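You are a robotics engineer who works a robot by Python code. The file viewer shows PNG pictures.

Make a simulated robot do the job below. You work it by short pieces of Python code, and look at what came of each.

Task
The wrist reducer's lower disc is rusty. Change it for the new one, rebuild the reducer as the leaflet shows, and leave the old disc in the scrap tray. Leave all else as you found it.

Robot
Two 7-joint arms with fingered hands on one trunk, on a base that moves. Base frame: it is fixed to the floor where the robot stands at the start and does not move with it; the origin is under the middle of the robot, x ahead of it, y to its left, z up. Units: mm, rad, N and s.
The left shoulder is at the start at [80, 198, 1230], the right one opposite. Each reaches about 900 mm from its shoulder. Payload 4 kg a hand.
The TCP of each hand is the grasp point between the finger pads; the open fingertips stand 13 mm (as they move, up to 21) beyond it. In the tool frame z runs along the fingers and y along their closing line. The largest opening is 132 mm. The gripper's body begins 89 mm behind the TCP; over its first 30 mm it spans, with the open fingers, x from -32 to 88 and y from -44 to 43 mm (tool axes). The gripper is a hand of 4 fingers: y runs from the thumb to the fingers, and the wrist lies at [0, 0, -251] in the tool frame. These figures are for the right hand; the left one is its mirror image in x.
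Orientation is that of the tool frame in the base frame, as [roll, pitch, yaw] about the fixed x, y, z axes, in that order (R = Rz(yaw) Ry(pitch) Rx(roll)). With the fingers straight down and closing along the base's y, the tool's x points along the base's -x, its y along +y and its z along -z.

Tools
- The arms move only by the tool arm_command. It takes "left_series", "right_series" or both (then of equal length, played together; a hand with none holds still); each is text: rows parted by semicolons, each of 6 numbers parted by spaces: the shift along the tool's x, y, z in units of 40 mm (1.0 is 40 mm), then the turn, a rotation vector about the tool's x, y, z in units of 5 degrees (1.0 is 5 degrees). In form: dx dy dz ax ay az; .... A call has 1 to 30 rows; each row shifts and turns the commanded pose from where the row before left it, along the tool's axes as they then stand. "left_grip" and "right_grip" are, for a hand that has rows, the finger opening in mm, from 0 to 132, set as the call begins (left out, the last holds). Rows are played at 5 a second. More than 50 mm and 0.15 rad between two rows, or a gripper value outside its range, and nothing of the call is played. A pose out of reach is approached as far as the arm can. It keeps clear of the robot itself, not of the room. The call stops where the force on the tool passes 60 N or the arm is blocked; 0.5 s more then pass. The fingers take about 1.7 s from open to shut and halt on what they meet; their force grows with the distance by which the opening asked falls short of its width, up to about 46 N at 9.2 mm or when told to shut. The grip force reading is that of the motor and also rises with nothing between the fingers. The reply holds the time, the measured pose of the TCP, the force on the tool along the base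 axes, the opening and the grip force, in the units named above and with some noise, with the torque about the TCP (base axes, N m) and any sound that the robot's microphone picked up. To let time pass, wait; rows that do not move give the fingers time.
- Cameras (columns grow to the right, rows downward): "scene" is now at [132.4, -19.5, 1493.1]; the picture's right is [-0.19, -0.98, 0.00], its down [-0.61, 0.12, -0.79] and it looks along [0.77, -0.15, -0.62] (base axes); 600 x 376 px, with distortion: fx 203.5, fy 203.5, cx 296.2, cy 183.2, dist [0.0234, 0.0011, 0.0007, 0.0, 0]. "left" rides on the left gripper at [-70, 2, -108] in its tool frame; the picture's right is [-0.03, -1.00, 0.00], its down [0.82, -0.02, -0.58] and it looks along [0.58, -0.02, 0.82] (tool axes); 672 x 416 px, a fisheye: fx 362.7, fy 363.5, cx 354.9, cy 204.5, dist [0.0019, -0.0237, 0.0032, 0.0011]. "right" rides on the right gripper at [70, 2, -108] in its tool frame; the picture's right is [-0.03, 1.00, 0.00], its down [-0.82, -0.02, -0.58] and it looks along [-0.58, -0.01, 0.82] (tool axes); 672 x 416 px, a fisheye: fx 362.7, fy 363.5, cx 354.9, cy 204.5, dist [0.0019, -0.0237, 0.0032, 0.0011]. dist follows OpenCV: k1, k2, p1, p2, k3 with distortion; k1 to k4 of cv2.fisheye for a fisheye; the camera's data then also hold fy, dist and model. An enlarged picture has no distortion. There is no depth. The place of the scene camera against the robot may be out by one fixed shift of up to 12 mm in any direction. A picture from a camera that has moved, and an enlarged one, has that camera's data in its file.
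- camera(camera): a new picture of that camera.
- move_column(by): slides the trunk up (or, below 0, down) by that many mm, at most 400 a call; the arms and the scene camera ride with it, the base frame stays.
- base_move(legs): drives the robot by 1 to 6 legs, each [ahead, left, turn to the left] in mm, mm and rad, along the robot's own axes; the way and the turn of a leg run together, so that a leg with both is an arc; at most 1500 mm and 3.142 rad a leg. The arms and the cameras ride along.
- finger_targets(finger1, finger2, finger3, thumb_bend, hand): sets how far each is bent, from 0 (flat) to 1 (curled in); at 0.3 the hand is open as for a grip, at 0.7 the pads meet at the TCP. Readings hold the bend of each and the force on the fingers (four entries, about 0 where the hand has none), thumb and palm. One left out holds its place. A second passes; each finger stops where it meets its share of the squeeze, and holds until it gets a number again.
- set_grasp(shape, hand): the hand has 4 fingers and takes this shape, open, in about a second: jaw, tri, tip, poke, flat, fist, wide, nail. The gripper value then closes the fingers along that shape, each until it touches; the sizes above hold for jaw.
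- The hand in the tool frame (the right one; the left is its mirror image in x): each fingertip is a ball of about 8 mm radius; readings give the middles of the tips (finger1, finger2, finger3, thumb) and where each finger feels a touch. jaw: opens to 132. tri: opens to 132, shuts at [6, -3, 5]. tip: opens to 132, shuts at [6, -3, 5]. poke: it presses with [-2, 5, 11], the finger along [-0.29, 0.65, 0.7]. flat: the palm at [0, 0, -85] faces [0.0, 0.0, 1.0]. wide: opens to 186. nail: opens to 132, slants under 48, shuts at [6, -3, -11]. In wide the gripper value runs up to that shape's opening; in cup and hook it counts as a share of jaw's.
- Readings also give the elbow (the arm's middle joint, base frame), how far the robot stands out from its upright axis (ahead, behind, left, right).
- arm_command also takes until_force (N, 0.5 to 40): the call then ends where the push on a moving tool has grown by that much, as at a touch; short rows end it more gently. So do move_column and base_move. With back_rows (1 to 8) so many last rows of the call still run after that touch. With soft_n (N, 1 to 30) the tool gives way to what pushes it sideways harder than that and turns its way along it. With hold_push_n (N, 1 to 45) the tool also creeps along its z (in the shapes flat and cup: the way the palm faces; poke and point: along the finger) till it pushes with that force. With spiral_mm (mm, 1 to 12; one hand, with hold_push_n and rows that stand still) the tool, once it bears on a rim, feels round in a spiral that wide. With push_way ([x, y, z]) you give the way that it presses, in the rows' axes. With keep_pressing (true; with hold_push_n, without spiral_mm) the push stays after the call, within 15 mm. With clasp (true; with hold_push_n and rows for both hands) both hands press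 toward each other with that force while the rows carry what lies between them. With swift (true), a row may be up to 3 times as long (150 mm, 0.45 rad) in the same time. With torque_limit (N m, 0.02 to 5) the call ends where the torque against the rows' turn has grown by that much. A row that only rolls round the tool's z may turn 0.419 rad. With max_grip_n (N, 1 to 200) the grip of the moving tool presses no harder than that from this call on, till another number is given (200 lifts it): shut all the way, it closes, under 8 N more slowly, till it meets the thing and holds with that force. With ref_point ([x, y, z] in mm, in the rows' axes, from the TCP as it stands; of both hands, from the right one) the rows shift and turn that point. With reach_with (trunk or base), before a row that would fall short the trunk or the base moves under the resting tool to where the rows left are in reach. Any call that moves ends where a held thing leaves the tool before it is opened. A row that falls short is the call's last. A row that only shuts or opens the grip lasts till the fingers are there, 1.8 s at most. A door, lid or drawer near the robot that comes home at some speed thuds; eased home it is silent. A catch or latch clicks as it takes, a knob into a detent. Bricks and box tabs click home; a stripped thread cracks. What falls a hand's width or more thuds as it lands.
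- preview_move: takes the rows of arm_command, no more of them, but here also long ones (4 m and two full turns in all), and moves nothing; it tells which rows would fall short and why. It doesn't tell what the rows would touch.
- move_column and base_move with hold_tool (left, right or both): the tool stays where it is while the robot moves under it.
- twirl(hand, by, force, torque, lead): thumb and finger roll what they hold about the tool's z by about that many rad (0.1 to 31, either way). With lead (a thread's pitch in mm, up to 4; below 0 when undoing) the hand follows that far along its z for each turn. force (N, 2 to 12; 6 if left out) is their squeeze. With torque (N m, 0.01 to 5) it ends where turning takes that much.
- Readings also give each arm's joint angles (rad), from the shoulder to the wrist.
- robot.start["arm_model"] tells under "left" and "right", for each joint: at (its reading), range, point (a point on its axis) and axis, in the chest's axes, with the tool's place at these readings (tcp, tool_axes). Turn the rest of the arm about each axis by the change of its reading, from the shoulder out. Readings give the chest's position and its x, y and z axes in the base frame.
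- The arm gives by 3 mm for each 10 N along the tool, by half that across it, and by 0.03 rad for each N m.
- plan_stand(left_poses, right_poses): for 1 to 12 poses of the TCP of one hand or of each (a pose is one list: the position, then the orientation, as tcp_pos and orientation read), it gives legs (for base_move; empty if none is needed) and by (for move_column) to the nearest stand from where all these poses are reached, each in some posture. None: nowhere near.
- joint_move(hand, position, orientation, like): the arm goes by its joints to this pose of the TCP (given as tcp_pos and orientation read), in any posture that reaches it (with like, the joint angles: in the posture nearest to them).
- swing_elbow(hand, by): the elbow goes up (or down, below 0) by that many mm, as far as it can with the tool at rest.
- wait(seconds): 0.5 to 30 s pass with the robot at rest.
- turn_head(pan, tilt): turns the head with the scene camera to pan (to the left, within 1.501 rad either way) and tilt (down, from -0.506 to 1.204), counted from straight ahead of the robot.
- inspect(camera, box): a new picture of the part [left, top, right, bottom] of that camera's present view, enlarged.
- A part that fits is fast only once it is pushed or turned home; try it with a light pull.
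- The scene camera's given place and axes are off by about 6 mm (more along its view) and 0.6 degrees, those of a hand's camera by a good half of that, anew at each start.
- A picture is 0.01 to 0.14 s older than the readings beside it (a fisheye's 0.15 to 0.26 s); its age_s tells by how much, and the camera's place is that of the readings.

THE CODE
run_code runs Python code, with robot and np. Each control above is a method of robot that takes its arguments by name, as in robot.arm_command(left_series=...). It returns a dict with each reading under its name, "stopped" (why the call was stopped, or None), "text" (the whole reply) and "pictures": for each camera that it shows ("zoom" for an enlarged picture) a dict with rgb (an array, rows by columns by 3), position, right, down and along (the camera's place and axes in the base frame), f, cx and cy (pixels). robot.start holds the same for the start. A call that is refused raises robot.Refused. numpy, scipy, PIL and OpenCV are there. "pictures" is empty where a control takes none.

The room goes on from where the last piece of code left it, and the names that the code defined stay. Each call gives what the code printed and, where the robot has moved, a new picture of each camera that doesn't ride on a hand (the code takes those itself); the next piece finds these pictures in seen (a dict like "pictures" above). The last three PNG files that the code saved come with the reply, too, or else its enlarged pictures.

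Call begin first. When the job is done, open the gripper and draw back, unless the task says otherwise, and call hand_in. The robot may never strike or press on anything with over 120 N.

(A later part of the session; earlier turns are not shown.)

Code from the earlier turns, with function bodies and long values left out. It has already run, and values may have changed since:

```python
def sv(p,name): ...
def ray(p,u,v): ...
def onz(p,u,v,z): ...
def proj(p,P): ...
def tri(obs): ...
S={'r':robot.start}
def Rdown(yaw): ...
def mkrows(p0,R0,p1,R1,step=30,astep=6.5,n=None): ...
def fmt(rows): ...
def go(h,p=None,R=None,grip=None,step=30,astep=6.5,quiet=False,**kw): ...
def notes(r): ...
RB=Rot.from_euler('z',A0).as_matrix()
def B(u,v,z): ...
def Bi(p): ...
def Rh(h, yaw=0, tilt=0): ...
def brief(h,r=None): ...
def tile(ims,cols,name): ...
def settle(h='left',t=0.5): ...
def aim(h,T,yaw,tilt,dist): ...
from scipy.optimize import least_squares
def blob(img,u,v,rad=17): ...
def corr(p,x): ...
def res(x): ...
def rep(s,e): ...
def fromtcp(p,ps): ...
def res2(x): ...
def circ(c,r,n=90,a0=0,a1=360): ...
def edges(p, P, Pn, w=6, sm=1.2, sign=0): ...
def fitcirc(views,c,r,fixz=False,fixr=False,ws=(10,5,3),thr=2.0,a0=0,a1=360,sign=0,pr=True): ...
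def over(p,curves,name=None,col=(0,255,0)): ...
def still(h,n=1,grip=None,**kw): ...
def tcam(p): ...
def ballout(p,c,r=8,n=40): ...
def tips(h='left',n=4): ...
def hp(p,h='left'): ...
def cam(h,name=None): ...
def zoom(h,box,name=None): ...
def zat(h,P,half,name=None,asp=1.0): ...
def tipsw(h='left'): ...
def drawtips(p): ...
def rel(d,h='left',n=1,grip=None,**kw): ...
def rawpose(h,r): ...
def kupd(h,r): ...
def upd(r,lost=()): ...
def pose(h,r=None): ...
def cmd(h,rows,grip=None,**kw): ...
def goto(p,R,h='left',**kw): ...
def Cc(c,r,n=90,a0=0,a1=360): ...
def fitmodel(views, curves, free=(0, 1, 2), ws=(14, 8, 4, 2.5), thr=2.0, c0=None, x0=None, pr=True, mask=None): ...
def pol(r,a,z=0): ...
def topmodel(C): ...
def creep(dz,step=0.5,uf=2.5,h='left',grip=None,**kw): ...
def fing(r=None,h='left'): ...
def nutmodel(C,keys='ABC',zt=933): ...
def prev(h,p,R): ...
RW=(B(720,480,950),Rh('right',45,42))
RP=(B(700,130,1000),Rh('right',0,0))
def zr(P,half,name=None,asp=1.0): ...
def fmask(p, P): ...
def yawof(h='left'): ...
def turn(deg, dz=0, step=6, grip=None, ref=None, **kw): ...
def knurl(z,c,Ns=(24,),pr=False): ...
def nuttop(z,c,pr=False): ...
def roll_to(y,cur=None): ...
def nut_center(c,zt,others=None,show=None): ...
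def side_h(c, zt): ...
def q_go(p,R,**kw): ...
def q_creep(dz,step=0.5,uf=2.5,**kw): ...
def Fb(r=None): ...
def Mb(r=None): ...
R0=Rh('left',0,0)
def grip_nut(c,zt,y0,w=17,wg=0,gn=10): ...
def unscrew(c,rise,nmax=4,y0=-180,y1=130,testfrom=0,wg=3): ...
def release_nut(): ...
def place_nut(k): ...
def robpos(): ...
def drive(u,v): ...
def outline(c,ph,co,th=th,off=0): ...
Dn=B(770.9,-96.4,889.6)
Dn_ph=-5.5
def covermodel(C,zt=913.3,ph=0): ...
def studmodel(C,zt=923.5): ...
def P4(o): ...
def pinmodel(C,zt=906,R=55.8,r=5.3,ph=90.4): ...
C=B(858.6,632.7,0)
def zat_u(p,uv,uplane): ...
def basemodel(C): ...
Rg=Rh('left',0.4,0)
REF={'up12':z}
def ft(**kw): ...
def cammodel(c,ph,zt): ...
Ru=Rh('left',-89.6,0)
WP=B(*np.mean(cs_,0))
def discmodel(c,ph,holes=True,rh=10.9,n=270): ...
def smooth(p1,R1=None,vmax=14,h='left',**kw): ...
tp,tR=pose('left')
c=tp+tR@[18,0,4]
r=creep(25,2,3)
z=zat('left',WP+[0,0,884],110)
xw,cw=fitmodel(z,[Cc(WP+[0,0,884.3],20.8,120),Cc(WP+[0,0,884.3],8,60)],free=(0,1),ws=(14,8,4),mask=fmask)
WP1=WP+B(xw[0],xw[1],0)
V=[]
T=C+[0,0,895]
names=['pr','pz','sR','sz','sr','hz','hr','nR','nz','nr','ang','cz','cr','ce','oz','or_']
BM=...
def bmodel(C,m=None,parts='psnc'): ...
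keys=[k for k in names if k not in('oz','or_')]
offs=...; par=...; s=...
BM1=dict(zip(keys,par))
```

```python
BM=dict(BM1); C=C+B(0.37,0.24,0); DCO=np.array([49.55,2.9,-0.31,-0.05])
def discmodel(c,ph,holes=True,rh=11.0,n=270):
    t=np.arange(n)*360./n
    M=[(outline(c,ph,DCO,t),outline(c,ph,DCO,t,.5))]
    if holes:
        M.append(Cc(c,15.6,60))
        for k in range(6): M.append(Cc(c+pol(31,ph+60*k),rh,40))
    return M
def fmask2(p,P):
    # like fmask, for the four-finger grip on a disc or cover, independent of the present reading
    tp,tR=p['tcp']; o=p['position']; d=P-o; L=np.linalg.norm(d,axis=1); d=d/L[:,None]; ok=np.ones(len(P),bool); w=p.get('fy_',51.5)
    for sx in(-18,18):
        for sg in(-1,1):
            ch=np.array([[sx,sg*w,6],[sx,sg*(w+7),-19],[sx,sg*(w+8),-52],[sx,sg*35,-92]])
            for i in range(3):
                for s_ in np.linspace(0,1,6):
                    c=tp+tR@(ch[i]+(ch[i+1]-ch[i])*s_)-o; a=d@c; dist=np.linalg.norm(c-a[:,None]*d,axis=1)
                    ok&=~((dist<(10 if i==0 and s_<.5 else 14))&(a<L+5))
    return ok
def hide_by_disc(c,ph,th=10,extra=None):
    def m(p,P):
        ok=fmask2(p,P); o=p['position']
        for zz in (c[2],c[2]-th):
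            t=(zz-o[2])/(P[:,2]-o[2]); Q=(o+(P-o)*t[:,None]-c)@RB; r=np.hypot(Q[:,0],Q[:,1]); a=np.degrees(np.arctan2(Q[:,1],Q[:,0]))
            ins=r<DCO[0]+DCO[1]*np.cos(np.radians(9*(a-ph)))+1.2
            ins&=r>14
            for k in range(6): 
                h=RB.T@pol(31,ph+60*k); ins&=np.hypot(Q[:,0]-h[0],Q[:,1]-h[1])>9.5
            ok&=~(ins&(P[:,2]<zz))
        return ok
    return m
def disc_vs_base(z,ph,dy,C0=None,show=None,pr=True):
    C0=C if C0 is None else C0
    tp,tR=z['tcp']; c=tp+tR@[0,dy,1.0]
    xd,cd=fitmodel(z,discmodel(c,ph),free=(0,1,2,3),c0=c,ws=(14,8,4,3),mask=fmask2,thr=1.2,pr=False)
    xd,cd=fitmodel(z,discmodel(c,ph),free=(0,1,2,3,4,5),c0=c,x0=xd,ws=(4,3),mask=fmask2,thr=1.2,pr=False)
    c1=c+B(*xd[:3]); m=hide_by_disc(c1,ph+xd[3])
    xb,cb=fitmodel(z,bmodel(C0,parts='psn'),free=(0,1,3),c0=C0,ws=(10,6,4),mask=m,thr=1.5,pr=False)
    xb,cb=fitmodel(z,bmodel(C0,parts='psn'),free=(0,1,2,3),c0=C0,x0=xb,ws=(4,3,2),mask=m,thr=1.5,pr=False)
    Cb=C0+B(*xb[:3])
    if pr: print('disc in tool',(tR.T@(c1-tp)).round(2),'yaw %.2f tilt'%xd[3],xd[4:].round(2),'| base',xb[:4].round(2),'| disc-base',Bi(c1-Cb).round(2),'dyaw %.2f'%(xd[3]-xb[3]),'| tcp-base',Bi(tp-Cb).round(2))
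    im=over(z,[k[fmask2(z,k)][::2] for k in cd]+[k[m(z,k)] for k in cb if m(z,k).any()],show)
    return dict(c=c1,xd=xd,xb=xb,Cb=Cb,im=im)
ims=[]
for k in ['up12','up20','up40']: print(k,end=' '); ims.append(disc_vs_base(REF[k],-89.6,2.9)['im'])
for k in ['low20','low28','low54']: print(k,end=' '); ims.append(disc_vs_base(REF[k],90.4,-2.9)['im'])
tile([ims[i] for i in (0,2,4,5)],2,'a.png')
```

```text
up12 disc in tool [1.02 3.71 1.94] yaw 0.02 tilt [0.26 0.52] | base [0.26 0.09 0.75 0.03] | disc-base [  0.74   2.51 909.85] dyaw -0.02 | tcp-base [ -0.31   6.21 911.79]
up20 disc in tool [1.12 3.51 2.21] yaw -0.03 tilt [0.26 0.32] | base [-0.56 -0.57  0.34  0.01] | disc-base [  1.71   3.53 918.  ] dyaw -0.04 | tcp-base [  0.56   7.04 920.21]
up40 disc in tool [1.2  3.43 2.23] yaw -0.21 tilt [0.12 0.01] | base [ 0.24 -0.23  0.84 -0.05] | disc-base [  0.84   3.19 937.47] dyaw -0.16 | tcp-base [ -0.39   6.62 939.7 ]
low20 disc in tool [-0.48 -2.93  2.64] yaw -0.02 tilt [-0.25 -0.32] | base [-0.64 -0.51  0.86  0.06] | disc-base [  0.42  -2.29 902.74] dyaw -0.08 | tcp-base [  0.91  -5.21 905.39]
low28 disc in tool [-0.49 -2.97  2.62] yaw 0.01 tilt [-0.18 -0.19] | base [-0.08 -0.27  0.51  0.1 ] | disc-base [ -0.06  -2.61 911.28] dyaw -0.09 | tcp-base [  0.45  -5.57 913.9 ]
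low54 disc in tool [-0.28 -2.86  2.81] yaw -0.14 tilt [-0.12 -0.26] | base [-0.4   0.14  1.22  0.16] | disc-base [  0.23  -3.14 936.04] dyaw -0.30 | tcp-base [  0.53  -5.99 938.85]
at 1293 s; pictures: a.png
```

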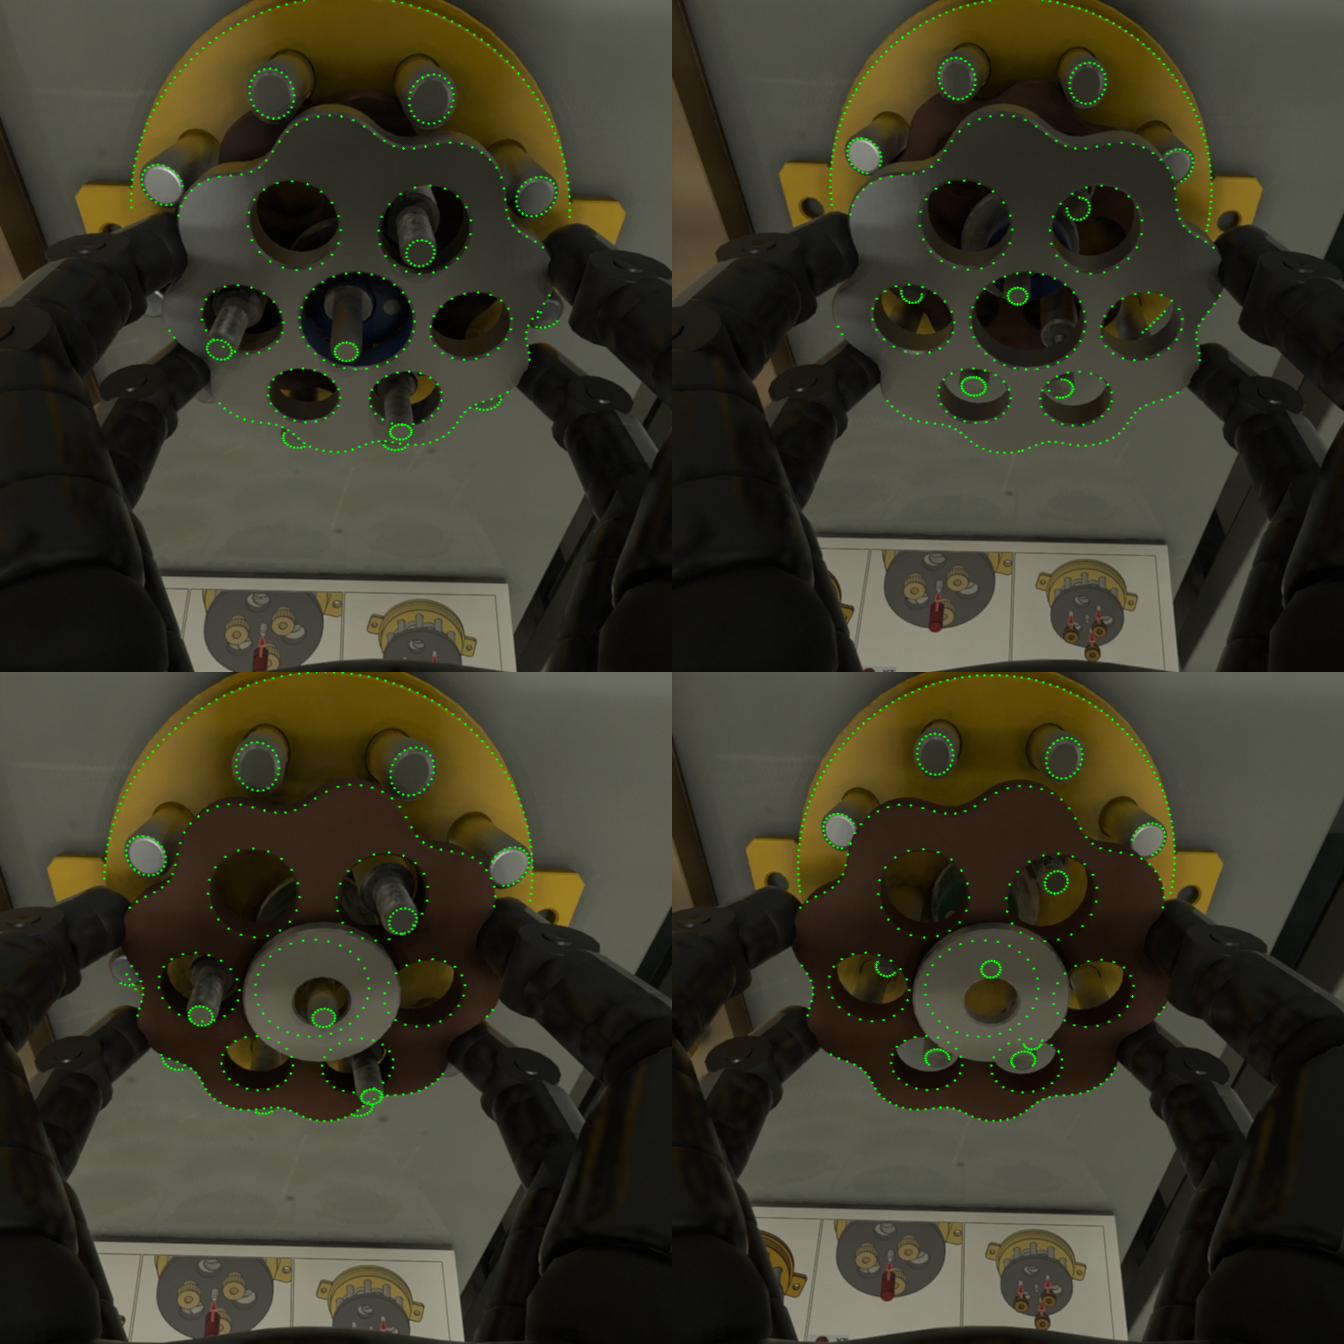

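```python
goto(B(800,620,990),Rh('left',40,0),grip=104); goto(B(790,633,995),R0)
drive(297,-270)
ph=Dn_ph+120; Rn=Rh('left',ph-90,0); Dn0=np.r_[Dn[:2],0]
goto(Dn0+pol(-2.9,ph,985),Rn); goto(Dn0+pol(-2.9,ph,918),Rn,step=15)
z=zat('left',Dn0+[0,0,890],180)
c=Dn0+[0,0,890.6]; xd,cd=fitmodel(z,discmodel(c,ph),free=(0,1,2,3),c0=c,ws=(14,8,4,3),mask=fmask)
over(z,[k[::2] for k in cd]+drawtips(z),'a.png'); fing()
```

```text
left uvz [800.11  620.135 989.35 ] yaw 39.9 z [ 0.004 -0.    -1.   ] F [-0.486  0.924 -0.6  ] M [ 0.006 -0.029  0.01 ] w 100.7 gf 0.0 stop None
left uvz [790.155 633.34  995.   ] yaw -0.1 z [-0.    -0.002 -1.   ] F [-0.256 -0.254  0.4  ] M [-0.014 -0.033 -0.04 ] w 100.7 gf 0.1 stop None
robot [ 298.729 -276.231   -0.006] None
left uvz [788.693 -94.862 995.2  ] yaw -0.2 z [ 0.     0.003 -1.   ] F [-0.256 -0.254  0.1  ] M [-0.025  0.026  0.01 ] w 100.7 gf 0.0 stop None
left uvz [771.478 -99.137 985.366] yaw 24.5 z [-0.002 -0.002 -1.   ] F [-0.505  1.022  0.4  ] M [-0.045 -0.029  0.03 ] w 100.7 gf 0.1 stop None
left uvz [772.367 -99.418 918.173] yaw 24.5 z [-0.002 -0.001 -1.   ] F [-0.51   0.002  0.4  ] M [ 0.004 -0.02   0.01 ] w 100.7 gf 0.0 stop None
fit [ 0.59 -0.13  0.07  0.06  0.    0.  ] n 548 of 570 med 1.08
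  tips [[-18.1, 59.6, 4.7], [18.2, 60.6, 4.7], [17.7, -60.1, 4.7], [-17.8, -60.5, 4.8]] ff [0.0, 0.1, 0.0, 0.1, 0.1, 0.1] []
at 1307 s; pictures: scene, a.png
```

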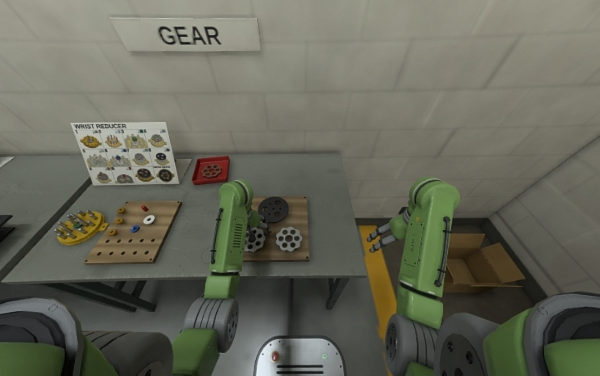

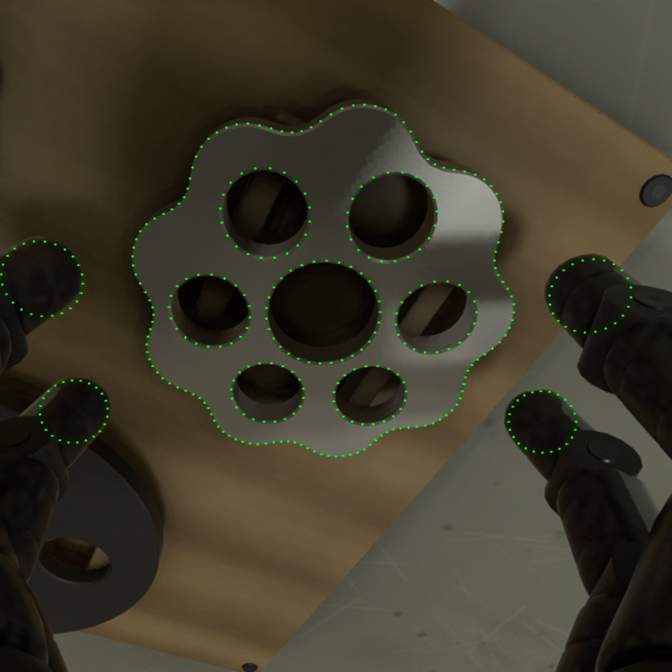

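```python
goto(Dn0+pol(-2.9,ph,908)+B(0,-0.3,0),Rn,step=6)
r=creep(-15,1,2.5); fing()
r=still('left',3,80,max_grip_n=15); settle(); brief('left'); fing()
r=creep(20,1.5,8); settle()
z=zat('left',pose('left')[0],200)
tp,tR=pose('left'); c=tp+tR@[0,-2.9,2]
xd,cd=fitmodel(z,discmodel(c,ph),free=(0,1,2,3,4,5),c0=c,ws=(14,8,4,3),mask=fmask2); print(tR.T@(c+B(*xd[:3])-tp))
over(z,[k[::2] for k in cd],'a.png'); fing()
```

```text
left uvz [772.101 -99.227 907.909] yaw 24.5 z [ 0.001  0.    -1.   ] F [ 0.021  0.412 -0.1  ] M [ 0.018  0.014 -0.03 ] w 100.7 gf 0.1 stop None
left uvz [772.014 -99.05  893.038] yaw 24.5 z [ 0.002  0.    -1.   ] F [ 0.314 -0.041  0.5  ] M [-0.016  0.028  0.01 ] w 100.7 gf 0.1 stop None
  tips [[-18.1, 59.6, 4.7], [18.2, 60.6, 4.7], [17.7, -60.1, 4.7], [-17.8, -60.5, 4.8]] ff [0.0, 0.0, 0.0, 0.1, 0.0, 0.0] []
left uvz [772.13  -99.157 893.013] yaw 24.5 z [ 0.002  0.    -1.   ] F [ 0.412 -0.021 -0.1  ] M [ 0.014  0.033 -0.02 ] w 86.3 gf 15.2 stop None
  tips [[-17.7, 50.6, 5.2], [18.5, 49.6, 4.9], [18.0, -53.9, 4.7], [-19.2, -53.4, 6.0]] ff [12.9, 12.0, 14.0, 0.1, 10.5, 0.1] ['left_touch: [[-16.9, 44.8, 5.0], [16.2, 44.9, 4.3], [16.2, -47.9, 5.1], [-17.5, -47.8, 4.5]]']
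left uvz [772.125 -99.408 912.782] yaw 24.5 z [ 0.003 -0.    -1.   ] F [-0.199 -0.548 -3.7  ] M [-0.039 -0.008 -0.02 ] w 86.2 gf 15.4 stop None
fit [-0.13  1.31  0.17  0.29  0.2   0.09] n 449 of 570 med 0.59
[ 0.425 -4.143  1.828]
  tips [[-17.7, 50.6, 5.2], [18.5, 49.6, 4.9], [18.0, -53.9, 4.7], [-19.6, -51.6, 5.2]] ff [12.9, 11.9, 14.5, 0.1, 10.2, 0.0] ['left_touch: [[-16.7, 45.3, 4.3], [16.9, 45.8, 5.1], [16.4, -48.6, 5.1], [-18.5, -47.5, 4.3]]']
at 1317 s; pictures: scene, a.png
```

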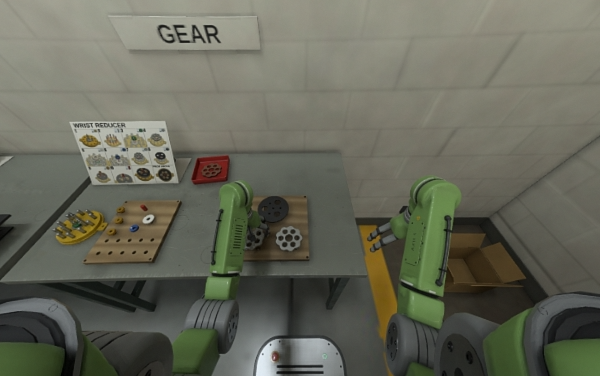

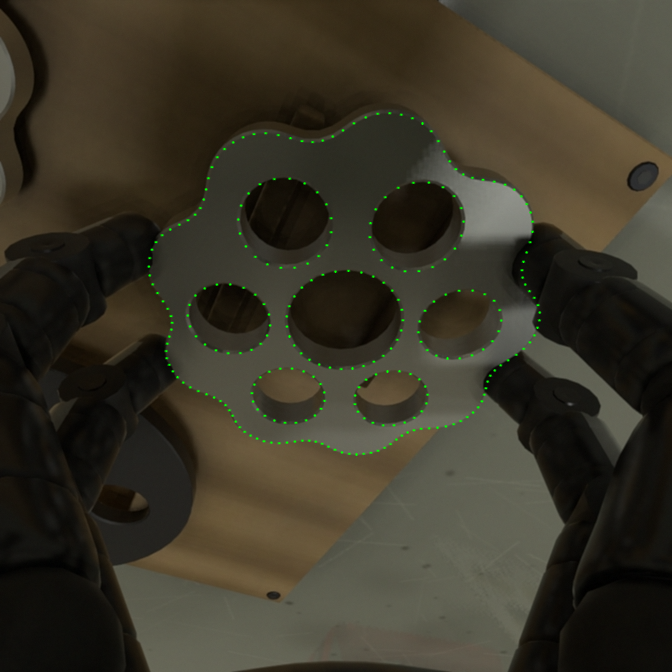

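```python
smooth(B(790,-90,975),Rg,vmax=20)
drive(297,445)
goto(*RW,h='right')
Rg1=Rh('left',0.15,0)
smooth(C+pol(7.0,-89.6,975),Rg1); smooth(C+pol(7.0,-89.6,941),Rg1,vmax=8)
z=zat('left',C+[0,0,915],200); m=disc_vs_base(z,90.4,-4.1,show='a.png')
```

```text
left uvz [790.719 -90.135 974.776] yaw 0.3 z [-0.002  0.001 -1.   ] F [ 0.412 -0.021 -4.2  ] M [-0.02  -0.004  0.02 ] w 86.2 gf 15.4 stop None
robot [288.636 452.666   0.007] None
left uvz [780.334 640.594 974.393] yaw 1.1 z [-0.004  0.001 -1.   ] F [ 0.864  0.271 -3.8  ] M [-0.057 -0.021  0.   ] w 86.2 gf 15.1 stop None
right uvz [718.565 479.033 950.638] yaw 45.2 z [ 0.474  0.462 -0.75 ] F [-0.318 -0.979  0.6  ] M [ 0.01   0.002 -0.01 ] w 131.8 gf 0.1 stop None
left uvz [860.083 626.346 975.305] yaw 0.2 z [ 0.001  0.002 -1.   ] F [-0.002 -0.51  -3.1  ] M [-0.02  -0.004  0.02 ] w 86.2 gf 15.2 stop None
left uvz [859.184 626.651 940.897] yaw 0.2 z [ 0.001  0.001 -1.   ] F [-0.252  0.766 -4.8  ] M [-0.02  -0.004  0.02 ] w 86.2 gf 14.9 stop None
disc in tool [ 0.83 -4.04  2.59] yaw -0.35 tilt [-0.04 -0.3 ] | base [-0.57 -0.31  1.28  0.19] | disc-base [  1.61  -1.93 937.03] dyaw -0.54 | tcp-base [  0.79  -5.98 939.61]
at 1333 s; pictures: scene, a.png
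```

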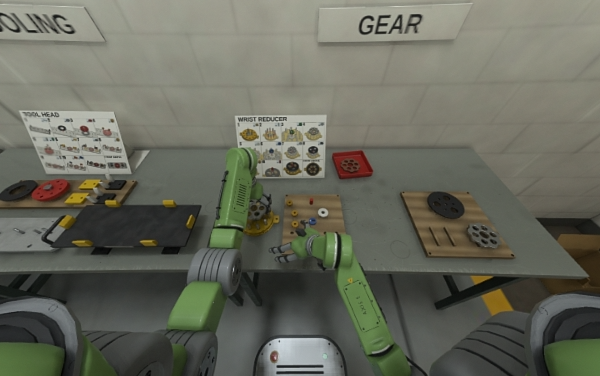

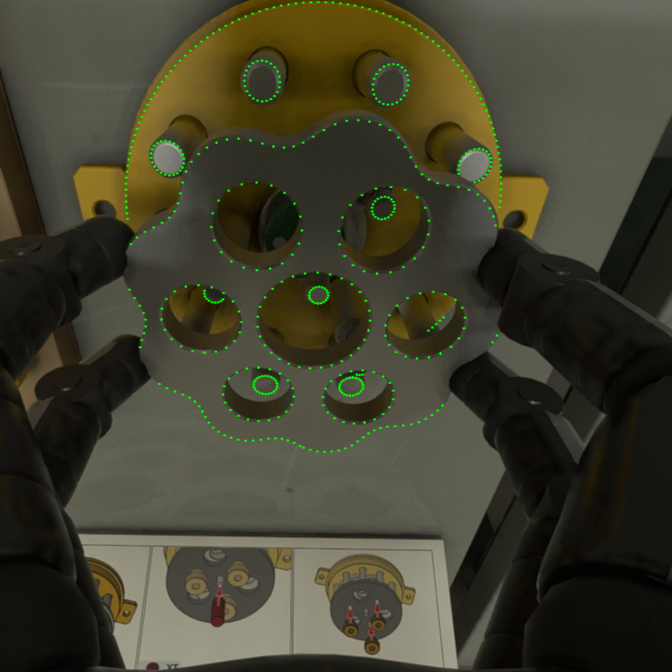

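```python
def adj(du,dv,dyaw=0,dz=0,n=2,ref=None):
    p,R=pose('left'); a=R.T@[0,0,1]; d=R.T@B(du,dv,dz)
    kw={} if ref is None else dict(ref_point=list(map(float,ref)))
    r=cmd('left',[list(d/n/40)+list(a*dyaw/n/5)]*n,**kw); settle(); return r
adj(-1.0,-0.85,0.45)
r=creep(-21.5,1.5,3); settle()
z=zat('left',C+[0,0,900],200); m=disc_vs_base(z,90.4,-4.1,show='a.png')
zr(C+[0,0,900],90,'b.png');
```

```text
left uvz [858.318 625.969 919.565] yaw 0.6 z [ 0.001  0.001 -1.   ] F [ 0.687  0.134 -3.8  ] M [-0.045  0.022 -0.04 ] w 85.8 gf 15.3 stop None
disc in tool [ 0.25 -4.19  1.88] yaw 0.21 tilt [-0.07  0.3 ] | base [ 0.02 -0.26  0.58  0.02] | disc-base [ -0.46  -2.52 917.12] dyaw 0.19 | tcp-base [ -0.67  -6.71 918.99]
at 1338 s; pictures: scene, a.png, b.png
```

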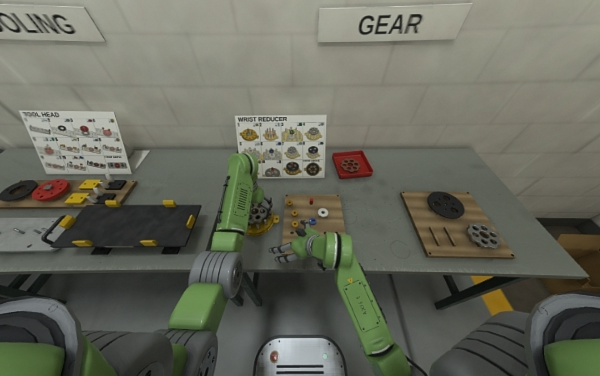

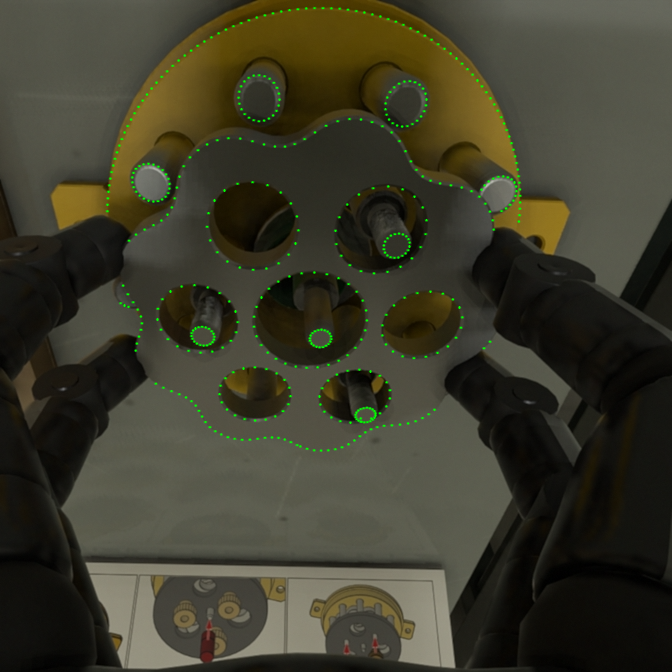

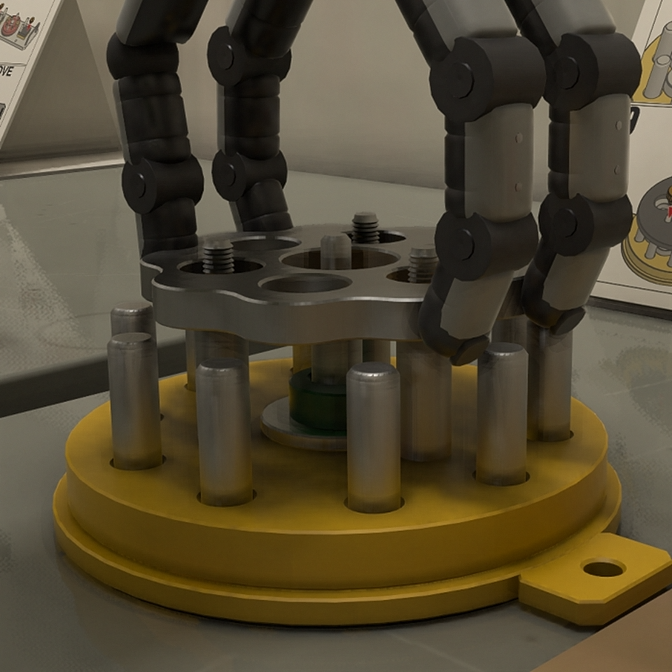

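```python
adj(0.7,-0.2,-0.1)
r=creep(-12,0.5,4); settle(); print(Fb(),Mb())
z=zat('left',C+[0,0,900],200); m=disc_vs_base(z,90.4,-4.1,show='a.png')
zr(C+[0,0,895],90,'b.png');
```

```text
left uvz [858.904 625.828 907.906] yaw 0.5 z [ 0.002  0.002 -1.   ] F [ 0.687  0.134 -3.2  ] M [0.008 0.012 0.01 ] w 86.1 gf 14.9 stop None
[ 0.256  0.254 -4.9  ] [-0.006  0.029 -0.02 ]
disc in tool [ 0.5 -4.2  2.1] yaw 0.01 tilt [-0.12  0.64] | base [-0.44 -0.01  0.4   0.07] | disc-base [  0.83  -2.9  905.41] dyaw -0.07 | tcp-base [  0.37  -7.1  907.51]
at 1344 s; pictures: scene, a.png, b.png
```

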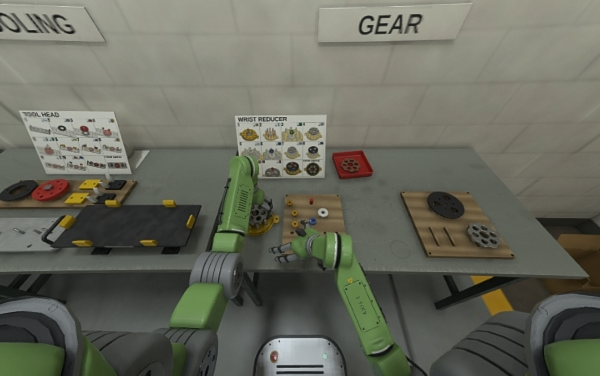

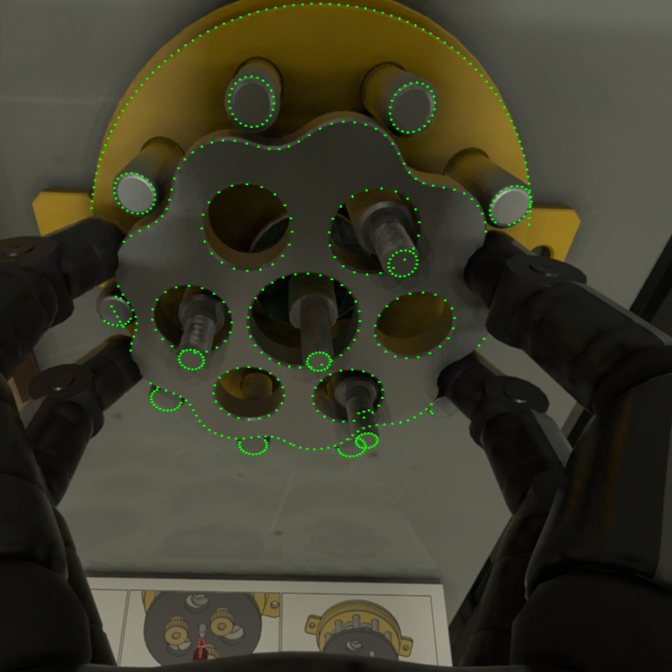

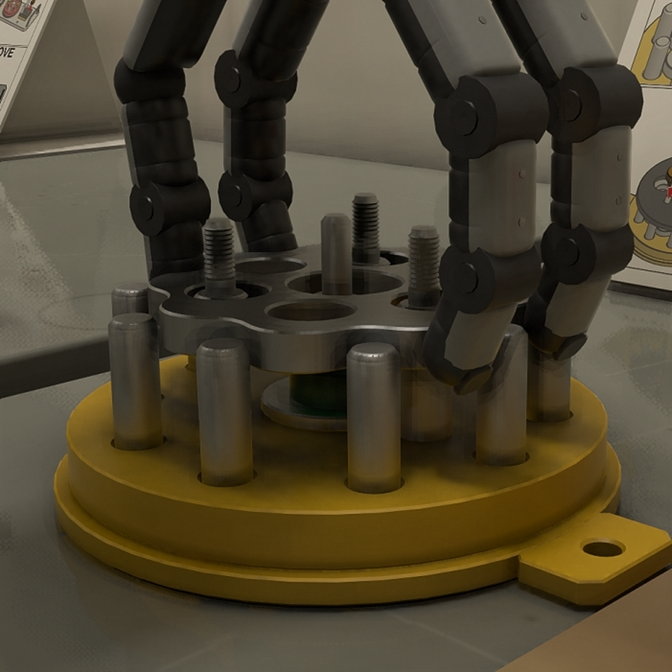

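```python
r=creep(-25,0.5,5); settle(); print(Fb(),Mb()); fing()
z=zat('left',C+[0,0,890],200); m=disc_vs_base(z,90.4,-4.1,show='a.png')
zr(C+[0,0,890],90,'b.png');
```

```text
left uvz [858.244 626.136 887.172] yaw 0.6 z [ 0.003  0.003 -1.   ] F [ 0.35  -0.747 -2.1  ] M [0.012 0.043 0.03 ] w 86.0 gf 15.3 stop stopped in row 17 (left hand): the force on the tool changed by as much as was asked; the commanded pose now lies on the row's line, as far along as the tool got
    ["stopped in row 17 (left hand): the force on the tool changed by as much as was asked; the commanded pose now lies on the row's line, as far along as the tool got"]
[ 0.51  -0.002 -3.   ] [ 0.008  0.012 -0.04 ]
  tips [[-17.7, 50.6, 5.2], [18.5, 49.6, 4.9], [18.3, -53.1, 6.4], [-19.5, -51.8, 5.6]] ff [13.1, 12.4, 14.9, 0.0, 10.5, 0.0] ['left_touch: [[-16.8, 44.9, 5.0], [17.1, 45.3, 5.6], [17.6, -48.6, 4.5], [-18.1, -47.6, 5.6]]']
disc in tool [ 0.48 -4.29  2.12] yaw 0.14 tilt [-0.01  0.03] | base [-1.18 -0.15  0.65  0.18] | disc-base [  0.89  -2.35 884.41] dyaw -0.04 | tcp-base [  0.46  -6.65 886.53]
at 1355 s; pictures: scene, a.png, b.png
```

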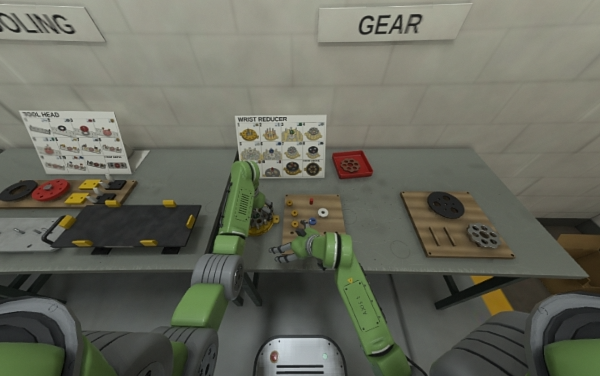

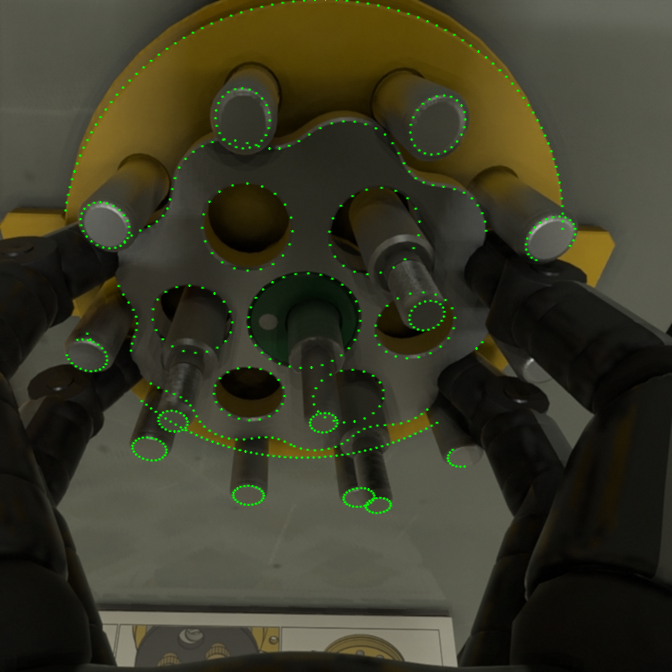

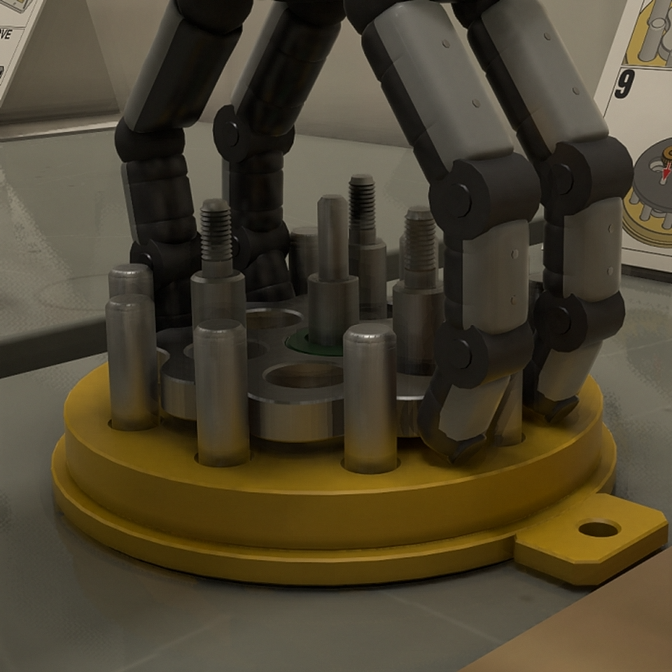

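```python
still('left',4,103); settle(); fing()
r=creep(45,2,3); goto(C+B(-10,0,965),R0)
z=zat('left',C+[0,0,890],150)
xb,cb=fitmodel(z,bmodel(C,parts='psn'),free=(0,1,2,3),c0=C,ws=(10,6,4,2),thr=1.5)
c=C+pol(2.8,-89.6,885); xd,cd=fitmodel(z,discmodel(c,90.4),free=(0,1,2,3,4,5),c0=c,ws=(10,6,4,3)); print((xd-xb)[:4])
tile([z['rgb'],zr(C+[0,0,892],56)['rgb'][::-1,::-1]],2,'a.png')
```

```text
tips [[-17.8, 59.1, 5.2], [17.7, 58.5, 6.6], [18.0, -59.9, 4.4], [-17.8, -59.7, 5.8]] ff [0.0, 0.0, 0.0, 0.0, 0.0, 0.0] []
left uvz [858.744 625.789 932.396] yaw 0.6 z [ 0.003  0.003 -1.   ] F [ 0.29  -0.962  0.8  ] M [-0.01  -0.002  0.   ] w 103.2 gf 0.1 stop None
left uvz [849.25  632.748 965.796] yaw -0.0 z [ 0.    -0.002 -1.   ] F [ 0.534  0.919 -0.6  ] M [ 0.025 -0.026 -0.01 ] w 103.2 gf 0.0 stop None
fit [-0.81  0.48 -0.2  -0.12  0.    0.  ] n 439 of 520 med 0.61
fit [-0.14  0.82 -1.3   0.49  0.45 -0.17] n 514 of 570 med 0.66
[ 0.666  0.338 -1.098  0.611]
at 1364 s; pictures: scene, a.png
```

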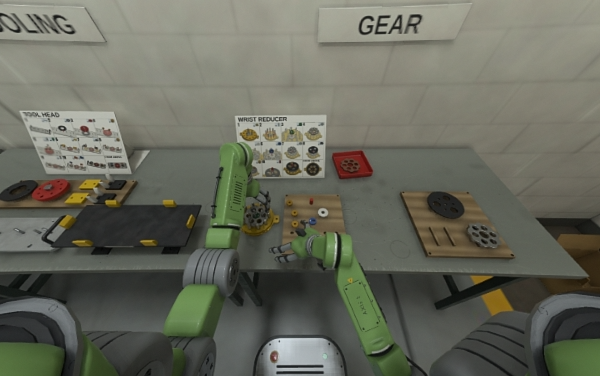

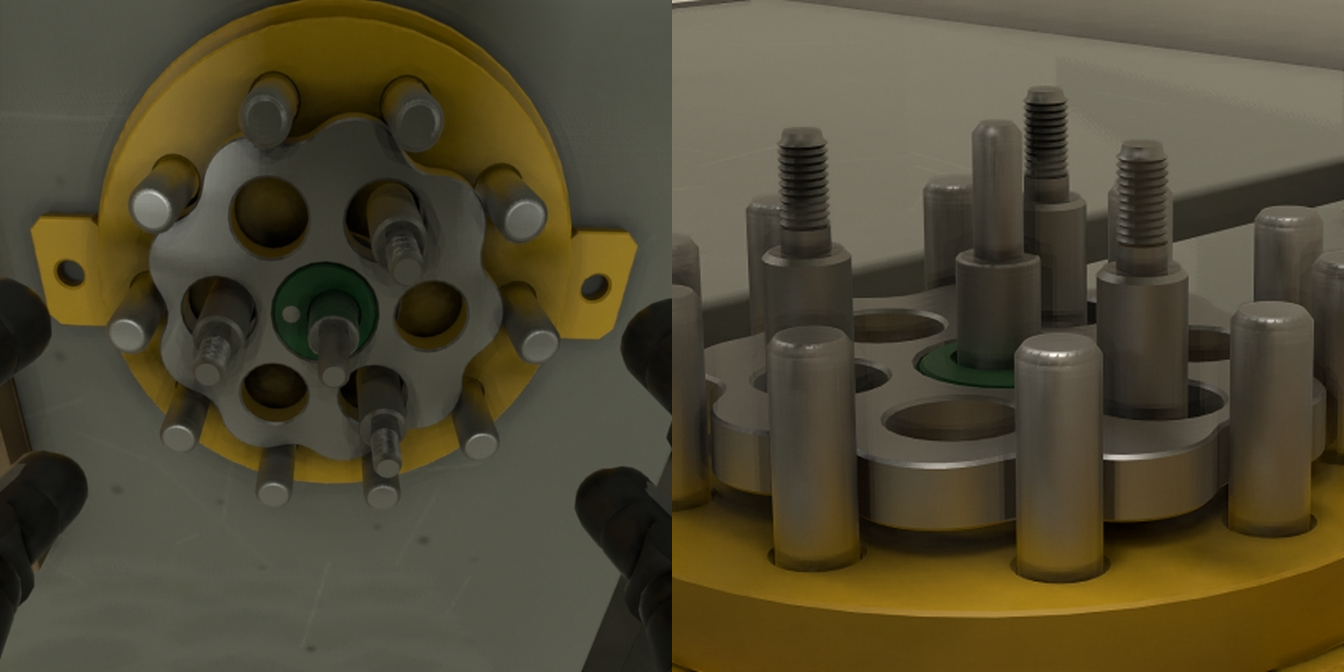

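```python
goto(*RP,h='right')
goto(B(850,600,985),Rh('left',-45,0),grip=50,max_grip_n=18); goto(WP1+[0,0,975]-Ru@[17.3,0,0],Ru)
ft(finger1=0,thumb_bend=0); upd(robot.wait(seconds=3)); ft(finger2=0.55,finger3=0.55); fing()
goto(WP1+[0,0,905]-Ru@[17.3,0,0],Ru,step=15)
z=zat('left',WP1+[0,0,884],110)
xw,cw=fitmodel(z,[Cc(WP1+[0,0,884.5],20.9,120),Cc(WP1+[0,0,884.5],7.8,60)],free=(0,1),ws=(14,8,4),mask=fmask)
goto(WP1+B(xw[0],xw[1],897)-Ru@[17.3,0,0],Ru,step=5)
r=creep(-8,0.8,2.5)
for b in (0.575,0.595,0.61):
    ft(finger2=b,finger3=b); print(b,Fb()); fing()
r=creep(15,1,3); settle()
def washer_in_hand(show=None):
    z=zat('left',pose('left')[0]+pose('left')[1]@[18,0,5],130)
    tp,tR=pose('left'); c=tp+tR@[17.3,0,4]
    xw,cw=fitmodel(z,[Cc(c,20.9,120),Cc(c,7.8,60)],free=(0,1,2,4,5),c0=c,ws=(14,8,4,3),mask=fmask)
    print('washer in tool',tR.T@(c+B(*xw[:3])-tp)); over(z,[k[::2] for k in cw],show); return z,c+B(*xw[:3])
washer_in_hand('a.png');
```

```text
right uvz [698.914 130.371 998.994] yaw -0.1 z [ 0.003  0.001 -1.   ] F [-0.096  0.491  0.4  ] M [-0.033  0.014  0.03 ] w 131.8 gf 0.1 stop None
left uvz [849.965 599.76  984.678] yaw -45.2 z [ 0.001  0.    -1.   ] F [ 0.275  0.156 -0.2  ] M [ 0.004  0.031 -0.03 ] w 49.7 gf 0.2 stop None
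left uvz [873.004 367.257 974.415] yaw -89.6 z [-0.004  0.003 -1.   ] F [-0.723  0.572  0.2  ] M [0.008 0.012 0.   ] w 49.7 gf 0.1 stop None
  tips [[-17.4, 105.5, -14.5], [17.9, 33.2, 5.1], [17.6, -32.4, 4.7], [-18.2, -98.1, -9.0]] ff [0.0, 0.0, 0.0, 0.0, 0.1, 0.0] []
left uvz [871.065 367.746 905.506] yaw -89.6 z [-0.     0.001 -1.   ] F [ 1.058 -0.201 -0.4  ] M [ 0.02   0.004 -0.03 ] w 187.4 gf 0.2 stop None
fit [2.35 0.18 0.   0.   0.   0.  ] n 174 of 180 med 1.65
left uvz [873.846 367.523 897.369] yaw -89.6 z [-0.     0.001 -1.   ] F [0.1   0.529 0.7  ] M [ 0.024  0.035 -0.01 ] w 187.4 gf 0.0 stop None
left uvz [873.612 367.732 889.375] yaw -89.6 z [ 0.     0.001 -1.   ] F [-0.158 -0.235  0.   ] M [0.02  0.004 0.   ] w 187.4 gf 0.0 stop None
0.575 [ 0.273 -0.354 -0.8  ]
  tips [[-17.4, 105.5, -14.5], [18.5, 29.9, 5.5], [16.9, -30.6, 6.0], [-18.2, -98.1, -9.0]] ff [0.0, 0.0, 0.1, 0.0, 0.0, 0.0] []
0.595 [-0.354 -0.273  0.8  ]
  tips [[-17.4, 105.5, -14.5], [16.9, 27.2, 4.8], [18.5, -25.8, 6.2], [-18.2, -98.1, -9.0]] ff [0.1, 4.1, 4.1, 0.0, 0.0, 0.0] ['left_touch: [-, [18.9, 21.2, 5.3], [17.9, -21.3, 5.5], -]']
0.61 [ 0.096 -0.491  1.3  ]
  tips [[-17.4, 105.5, -14.5], [17.8, 27.3, 6.8], [17.7, -26.1, 5.3], [-18.2, -98.1, -9.0]] ff [0.1, 6.3, 6.2, 0.1, 0.0, 0.0] ['left_touch: [-, [18.4, 22.1, 6.9], [18.5, -19.8, 6.0], -]']
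left uvz [873.136 367.96  904.262] yaw -89.6 z [ 0.     0.001 -1.   ] F [-1.099 -0.113 -0.3  ] M [ 0.012 -0.008 -0.01 ] w 187.3 gf 6.8 stop None
fit [-0.93  0.92  0.4   0.   -4.87 -1.23] n 130 of 180 med 0.55
washer in tool [16.377  0.923  3.601]
at 1394 s; pictures: scene, a.png
```

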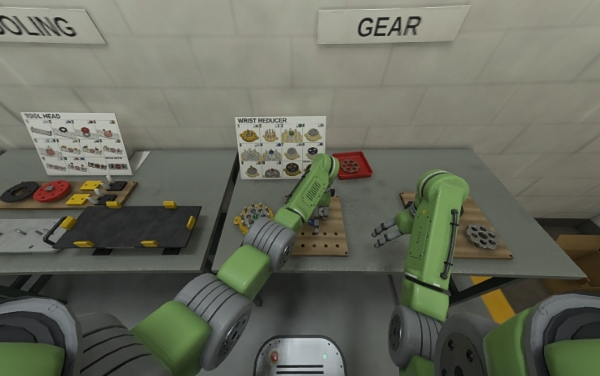

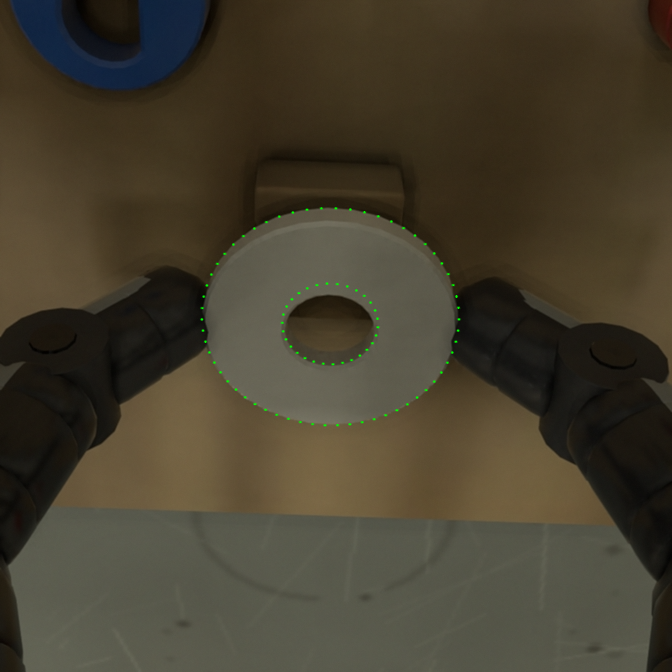

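```python
def silh(c,r,th,yaw,n=60):
    return [Cc(c-[0,0,0.5],r,n,yaw-80,yaw+80),Cc(c-[0,0,th-0.5],r,n,yaw+100,yaw+260)]
def washer_fit(z,show=None,free=(0,1,2)):
    tp,tR=z['tcp']; c=tp+tR@[17.3,0.9,4]; y=yawof()
    M=silh(c,21,4,y)+[Cc(c-[0,0,0.5],7.5,30,y+100,y+260)]
    xw,cw=fitmodel(z,M,free=free,c0=c,ws=(14,8,4,3),mask=fmask)
    c1=c+B(*xw[:3]); print('washer in tool',tR.T@(c1-tp)); return c1,cw
z=zat('left',pose('left')[0]+pose('left')[1]@[18,0,5],130); c1,cw=washer_fit(z); washer_fit(z,free=(0,1,2,4,5))
tp,tR=pose('left'); wt=tR.T@(c1-tp); wt[2]=0
smooth(B(870,400,985),Ru); smooth(C+[0,0,975]-Ru@wt,Ru,vmax=20); goto(*RW,h='right')
smooth(C+[0,0,940]-Ru@wt,Ru,vmax=8)
def hide_circ(c,r,rin=0):
    def m(p,P):
        ok=fmask(p,P); o=p['position']; t=(c[2]-2-o[2])/(P[:,2]-o[2]); Q=o+(P-o)*t[:,None]-c; d=np.hypot(Q[:,0],Q[:,1])
        return ok&~((d<r+3)&(d>rin-2)&(P[:,2]<c[2]))
    return m
def base_fit(z,mask,parts='psn'):
    xb,cb=fitmodel(z,bmodel(C,parts=parts),free=(0,1,3),c0=C,ws=(14,8,4),mask=mask,thr=1.5,pr=False)
    xb,cb=fitmodel(z,bmodel(C,parts=parts),free=(0,1,2,3),c0=C,x0=xb,ws=(4,3,2),mask=mask,thr=1.5)
    return C+B(*xb[:3]),[k[mask(z,k)] for k in cb if mask(z,k).any()]
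z=zat('left',C+[0,0,905],160); c1,cw=washer_fit(z); Cb,cb=base_fit(z,hide_circ(c1,21,7.5)); print('washer-base',Bi(c1-Cb))
over(z,[k[::2] for k in cw]+cb,'a.png'); zr(C+[0,0,915],70,'b.png');
```

```text
fit [0.11 0.29 1.55 0.   0.   0.  ] n 128 of 150 med 0.79
washer in tool [17.008  0.785  2.446]
fit [-0.02 -0.41  0.43  0.   -1.37 -1.2 ] n 122 of 150 med 0.24
washer in tool [17.71   0.918  3.568]
left uvz [870.018 400.137 985.232] yaw -89.6 z [ 0.     0.001 -1.   ] F [0.804 0.055 0.3  ] M [0.008 0.012 0.01 ] w 187.3 gf 5.9 stop None
left uvz [859.762 649.164 973.265] yaw -89.7 z [-0.    -0.001 -1.   ] F [-0.098 -0.019 -0.1  ] M [ 0.022 -0.006  0.   ] w 187.3 gf 5.8 stop None
right uvz [720.026 479.876 950.593] yaw 44.7 z [ 0.472  0.474 -0.743] F [ 0.412 -0.021 -0.3  ] M [ 0.02   0.004 -0.01 ] w 131.8 gf 0.0 stop None
left uvz [859.48  649.699 939.918] yaw -89.6 z [-0. -0. -1.] F [-0.412  0.021 -1.   ] M [-0.029 -0.006 -0.01 ] w 187.3 gf 5.8 stop None
fit [0.02 0.39 1.67 0.   0.   0.  ] n 138 of 150 med 0.57
washer in tool [16.908  0.876  2.334]
fit [-0.02  0.43 -0.04  0.01  0.    0.  ] n 282 of 520 med 0.54
washer-base [ -0.23   -0.58  937.624]
at 1408 s; pictures: scene, a.png, b.png
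```

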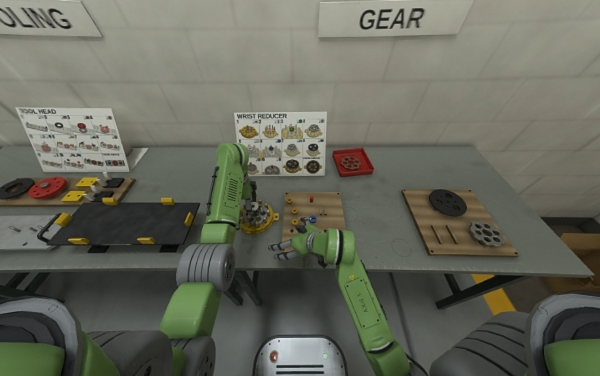

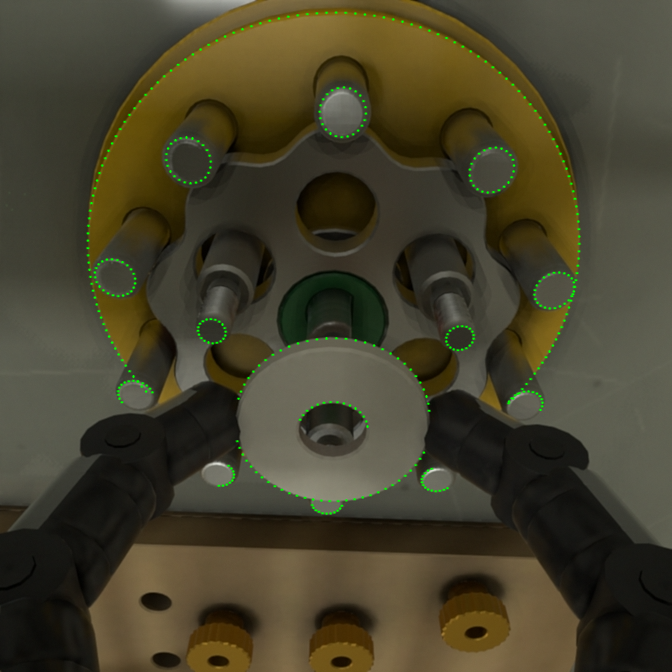

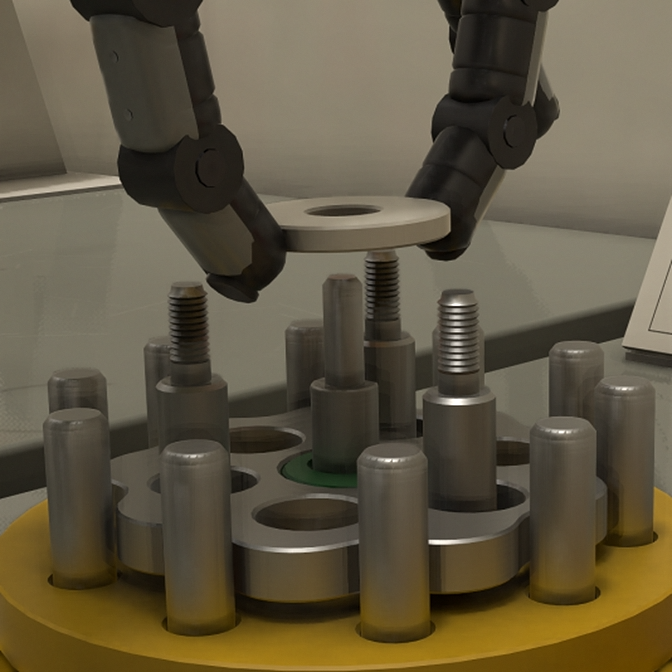

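```python
adj(0.2,0.7)
r=creep(-27,1.2,2.5); settle(); fing()
z=zat('left',C+[0,0,900],160); c1,cw=washer_fit(z); Cb,cb=base_fit(z,hide_circ(c1,21,7.5)); print('washer-base',Bi(c1-Cb))
over(z,[k[::2] for k in cw]+cb,'a.png'); zr(C+[0,0,903],56,'b.png');
```

```text
left uvz [859.642 650.5   913.27 ] yaw -89.6 z [-0. -0. -1.] F [0.297 0.567 0.3  ] M [ 0.01   0.002 -0.01 ] w 187.3 gf 5.7 stop None
  tips [[-17.4, 105.5, -14.5], [17.8, 27.3, 6.8], [17.7, -26.1, 5.3], [-18.2, -98.1, -9.0]] ff [0.0, 6.0, 5.9, 0.0, 0.0, 0.1] ['left_touch: [-, [18.4, 21.6, 7.0], [18.4, -20.0, 5.8], -]']
fit [0.01 0.45 1.68 0.   0.   0.  ] n 116 of 150 med 0.67
washer in tool [16.851  0.885  2.318]
fit [ 0.47  0.3  -0.48  0.02  0.    0.  ] n 323 of 520 med 0.67
washer-base [ -0.56    0.405 911.435]
at 1414 s; pictures: scene, a.png, b.png
```

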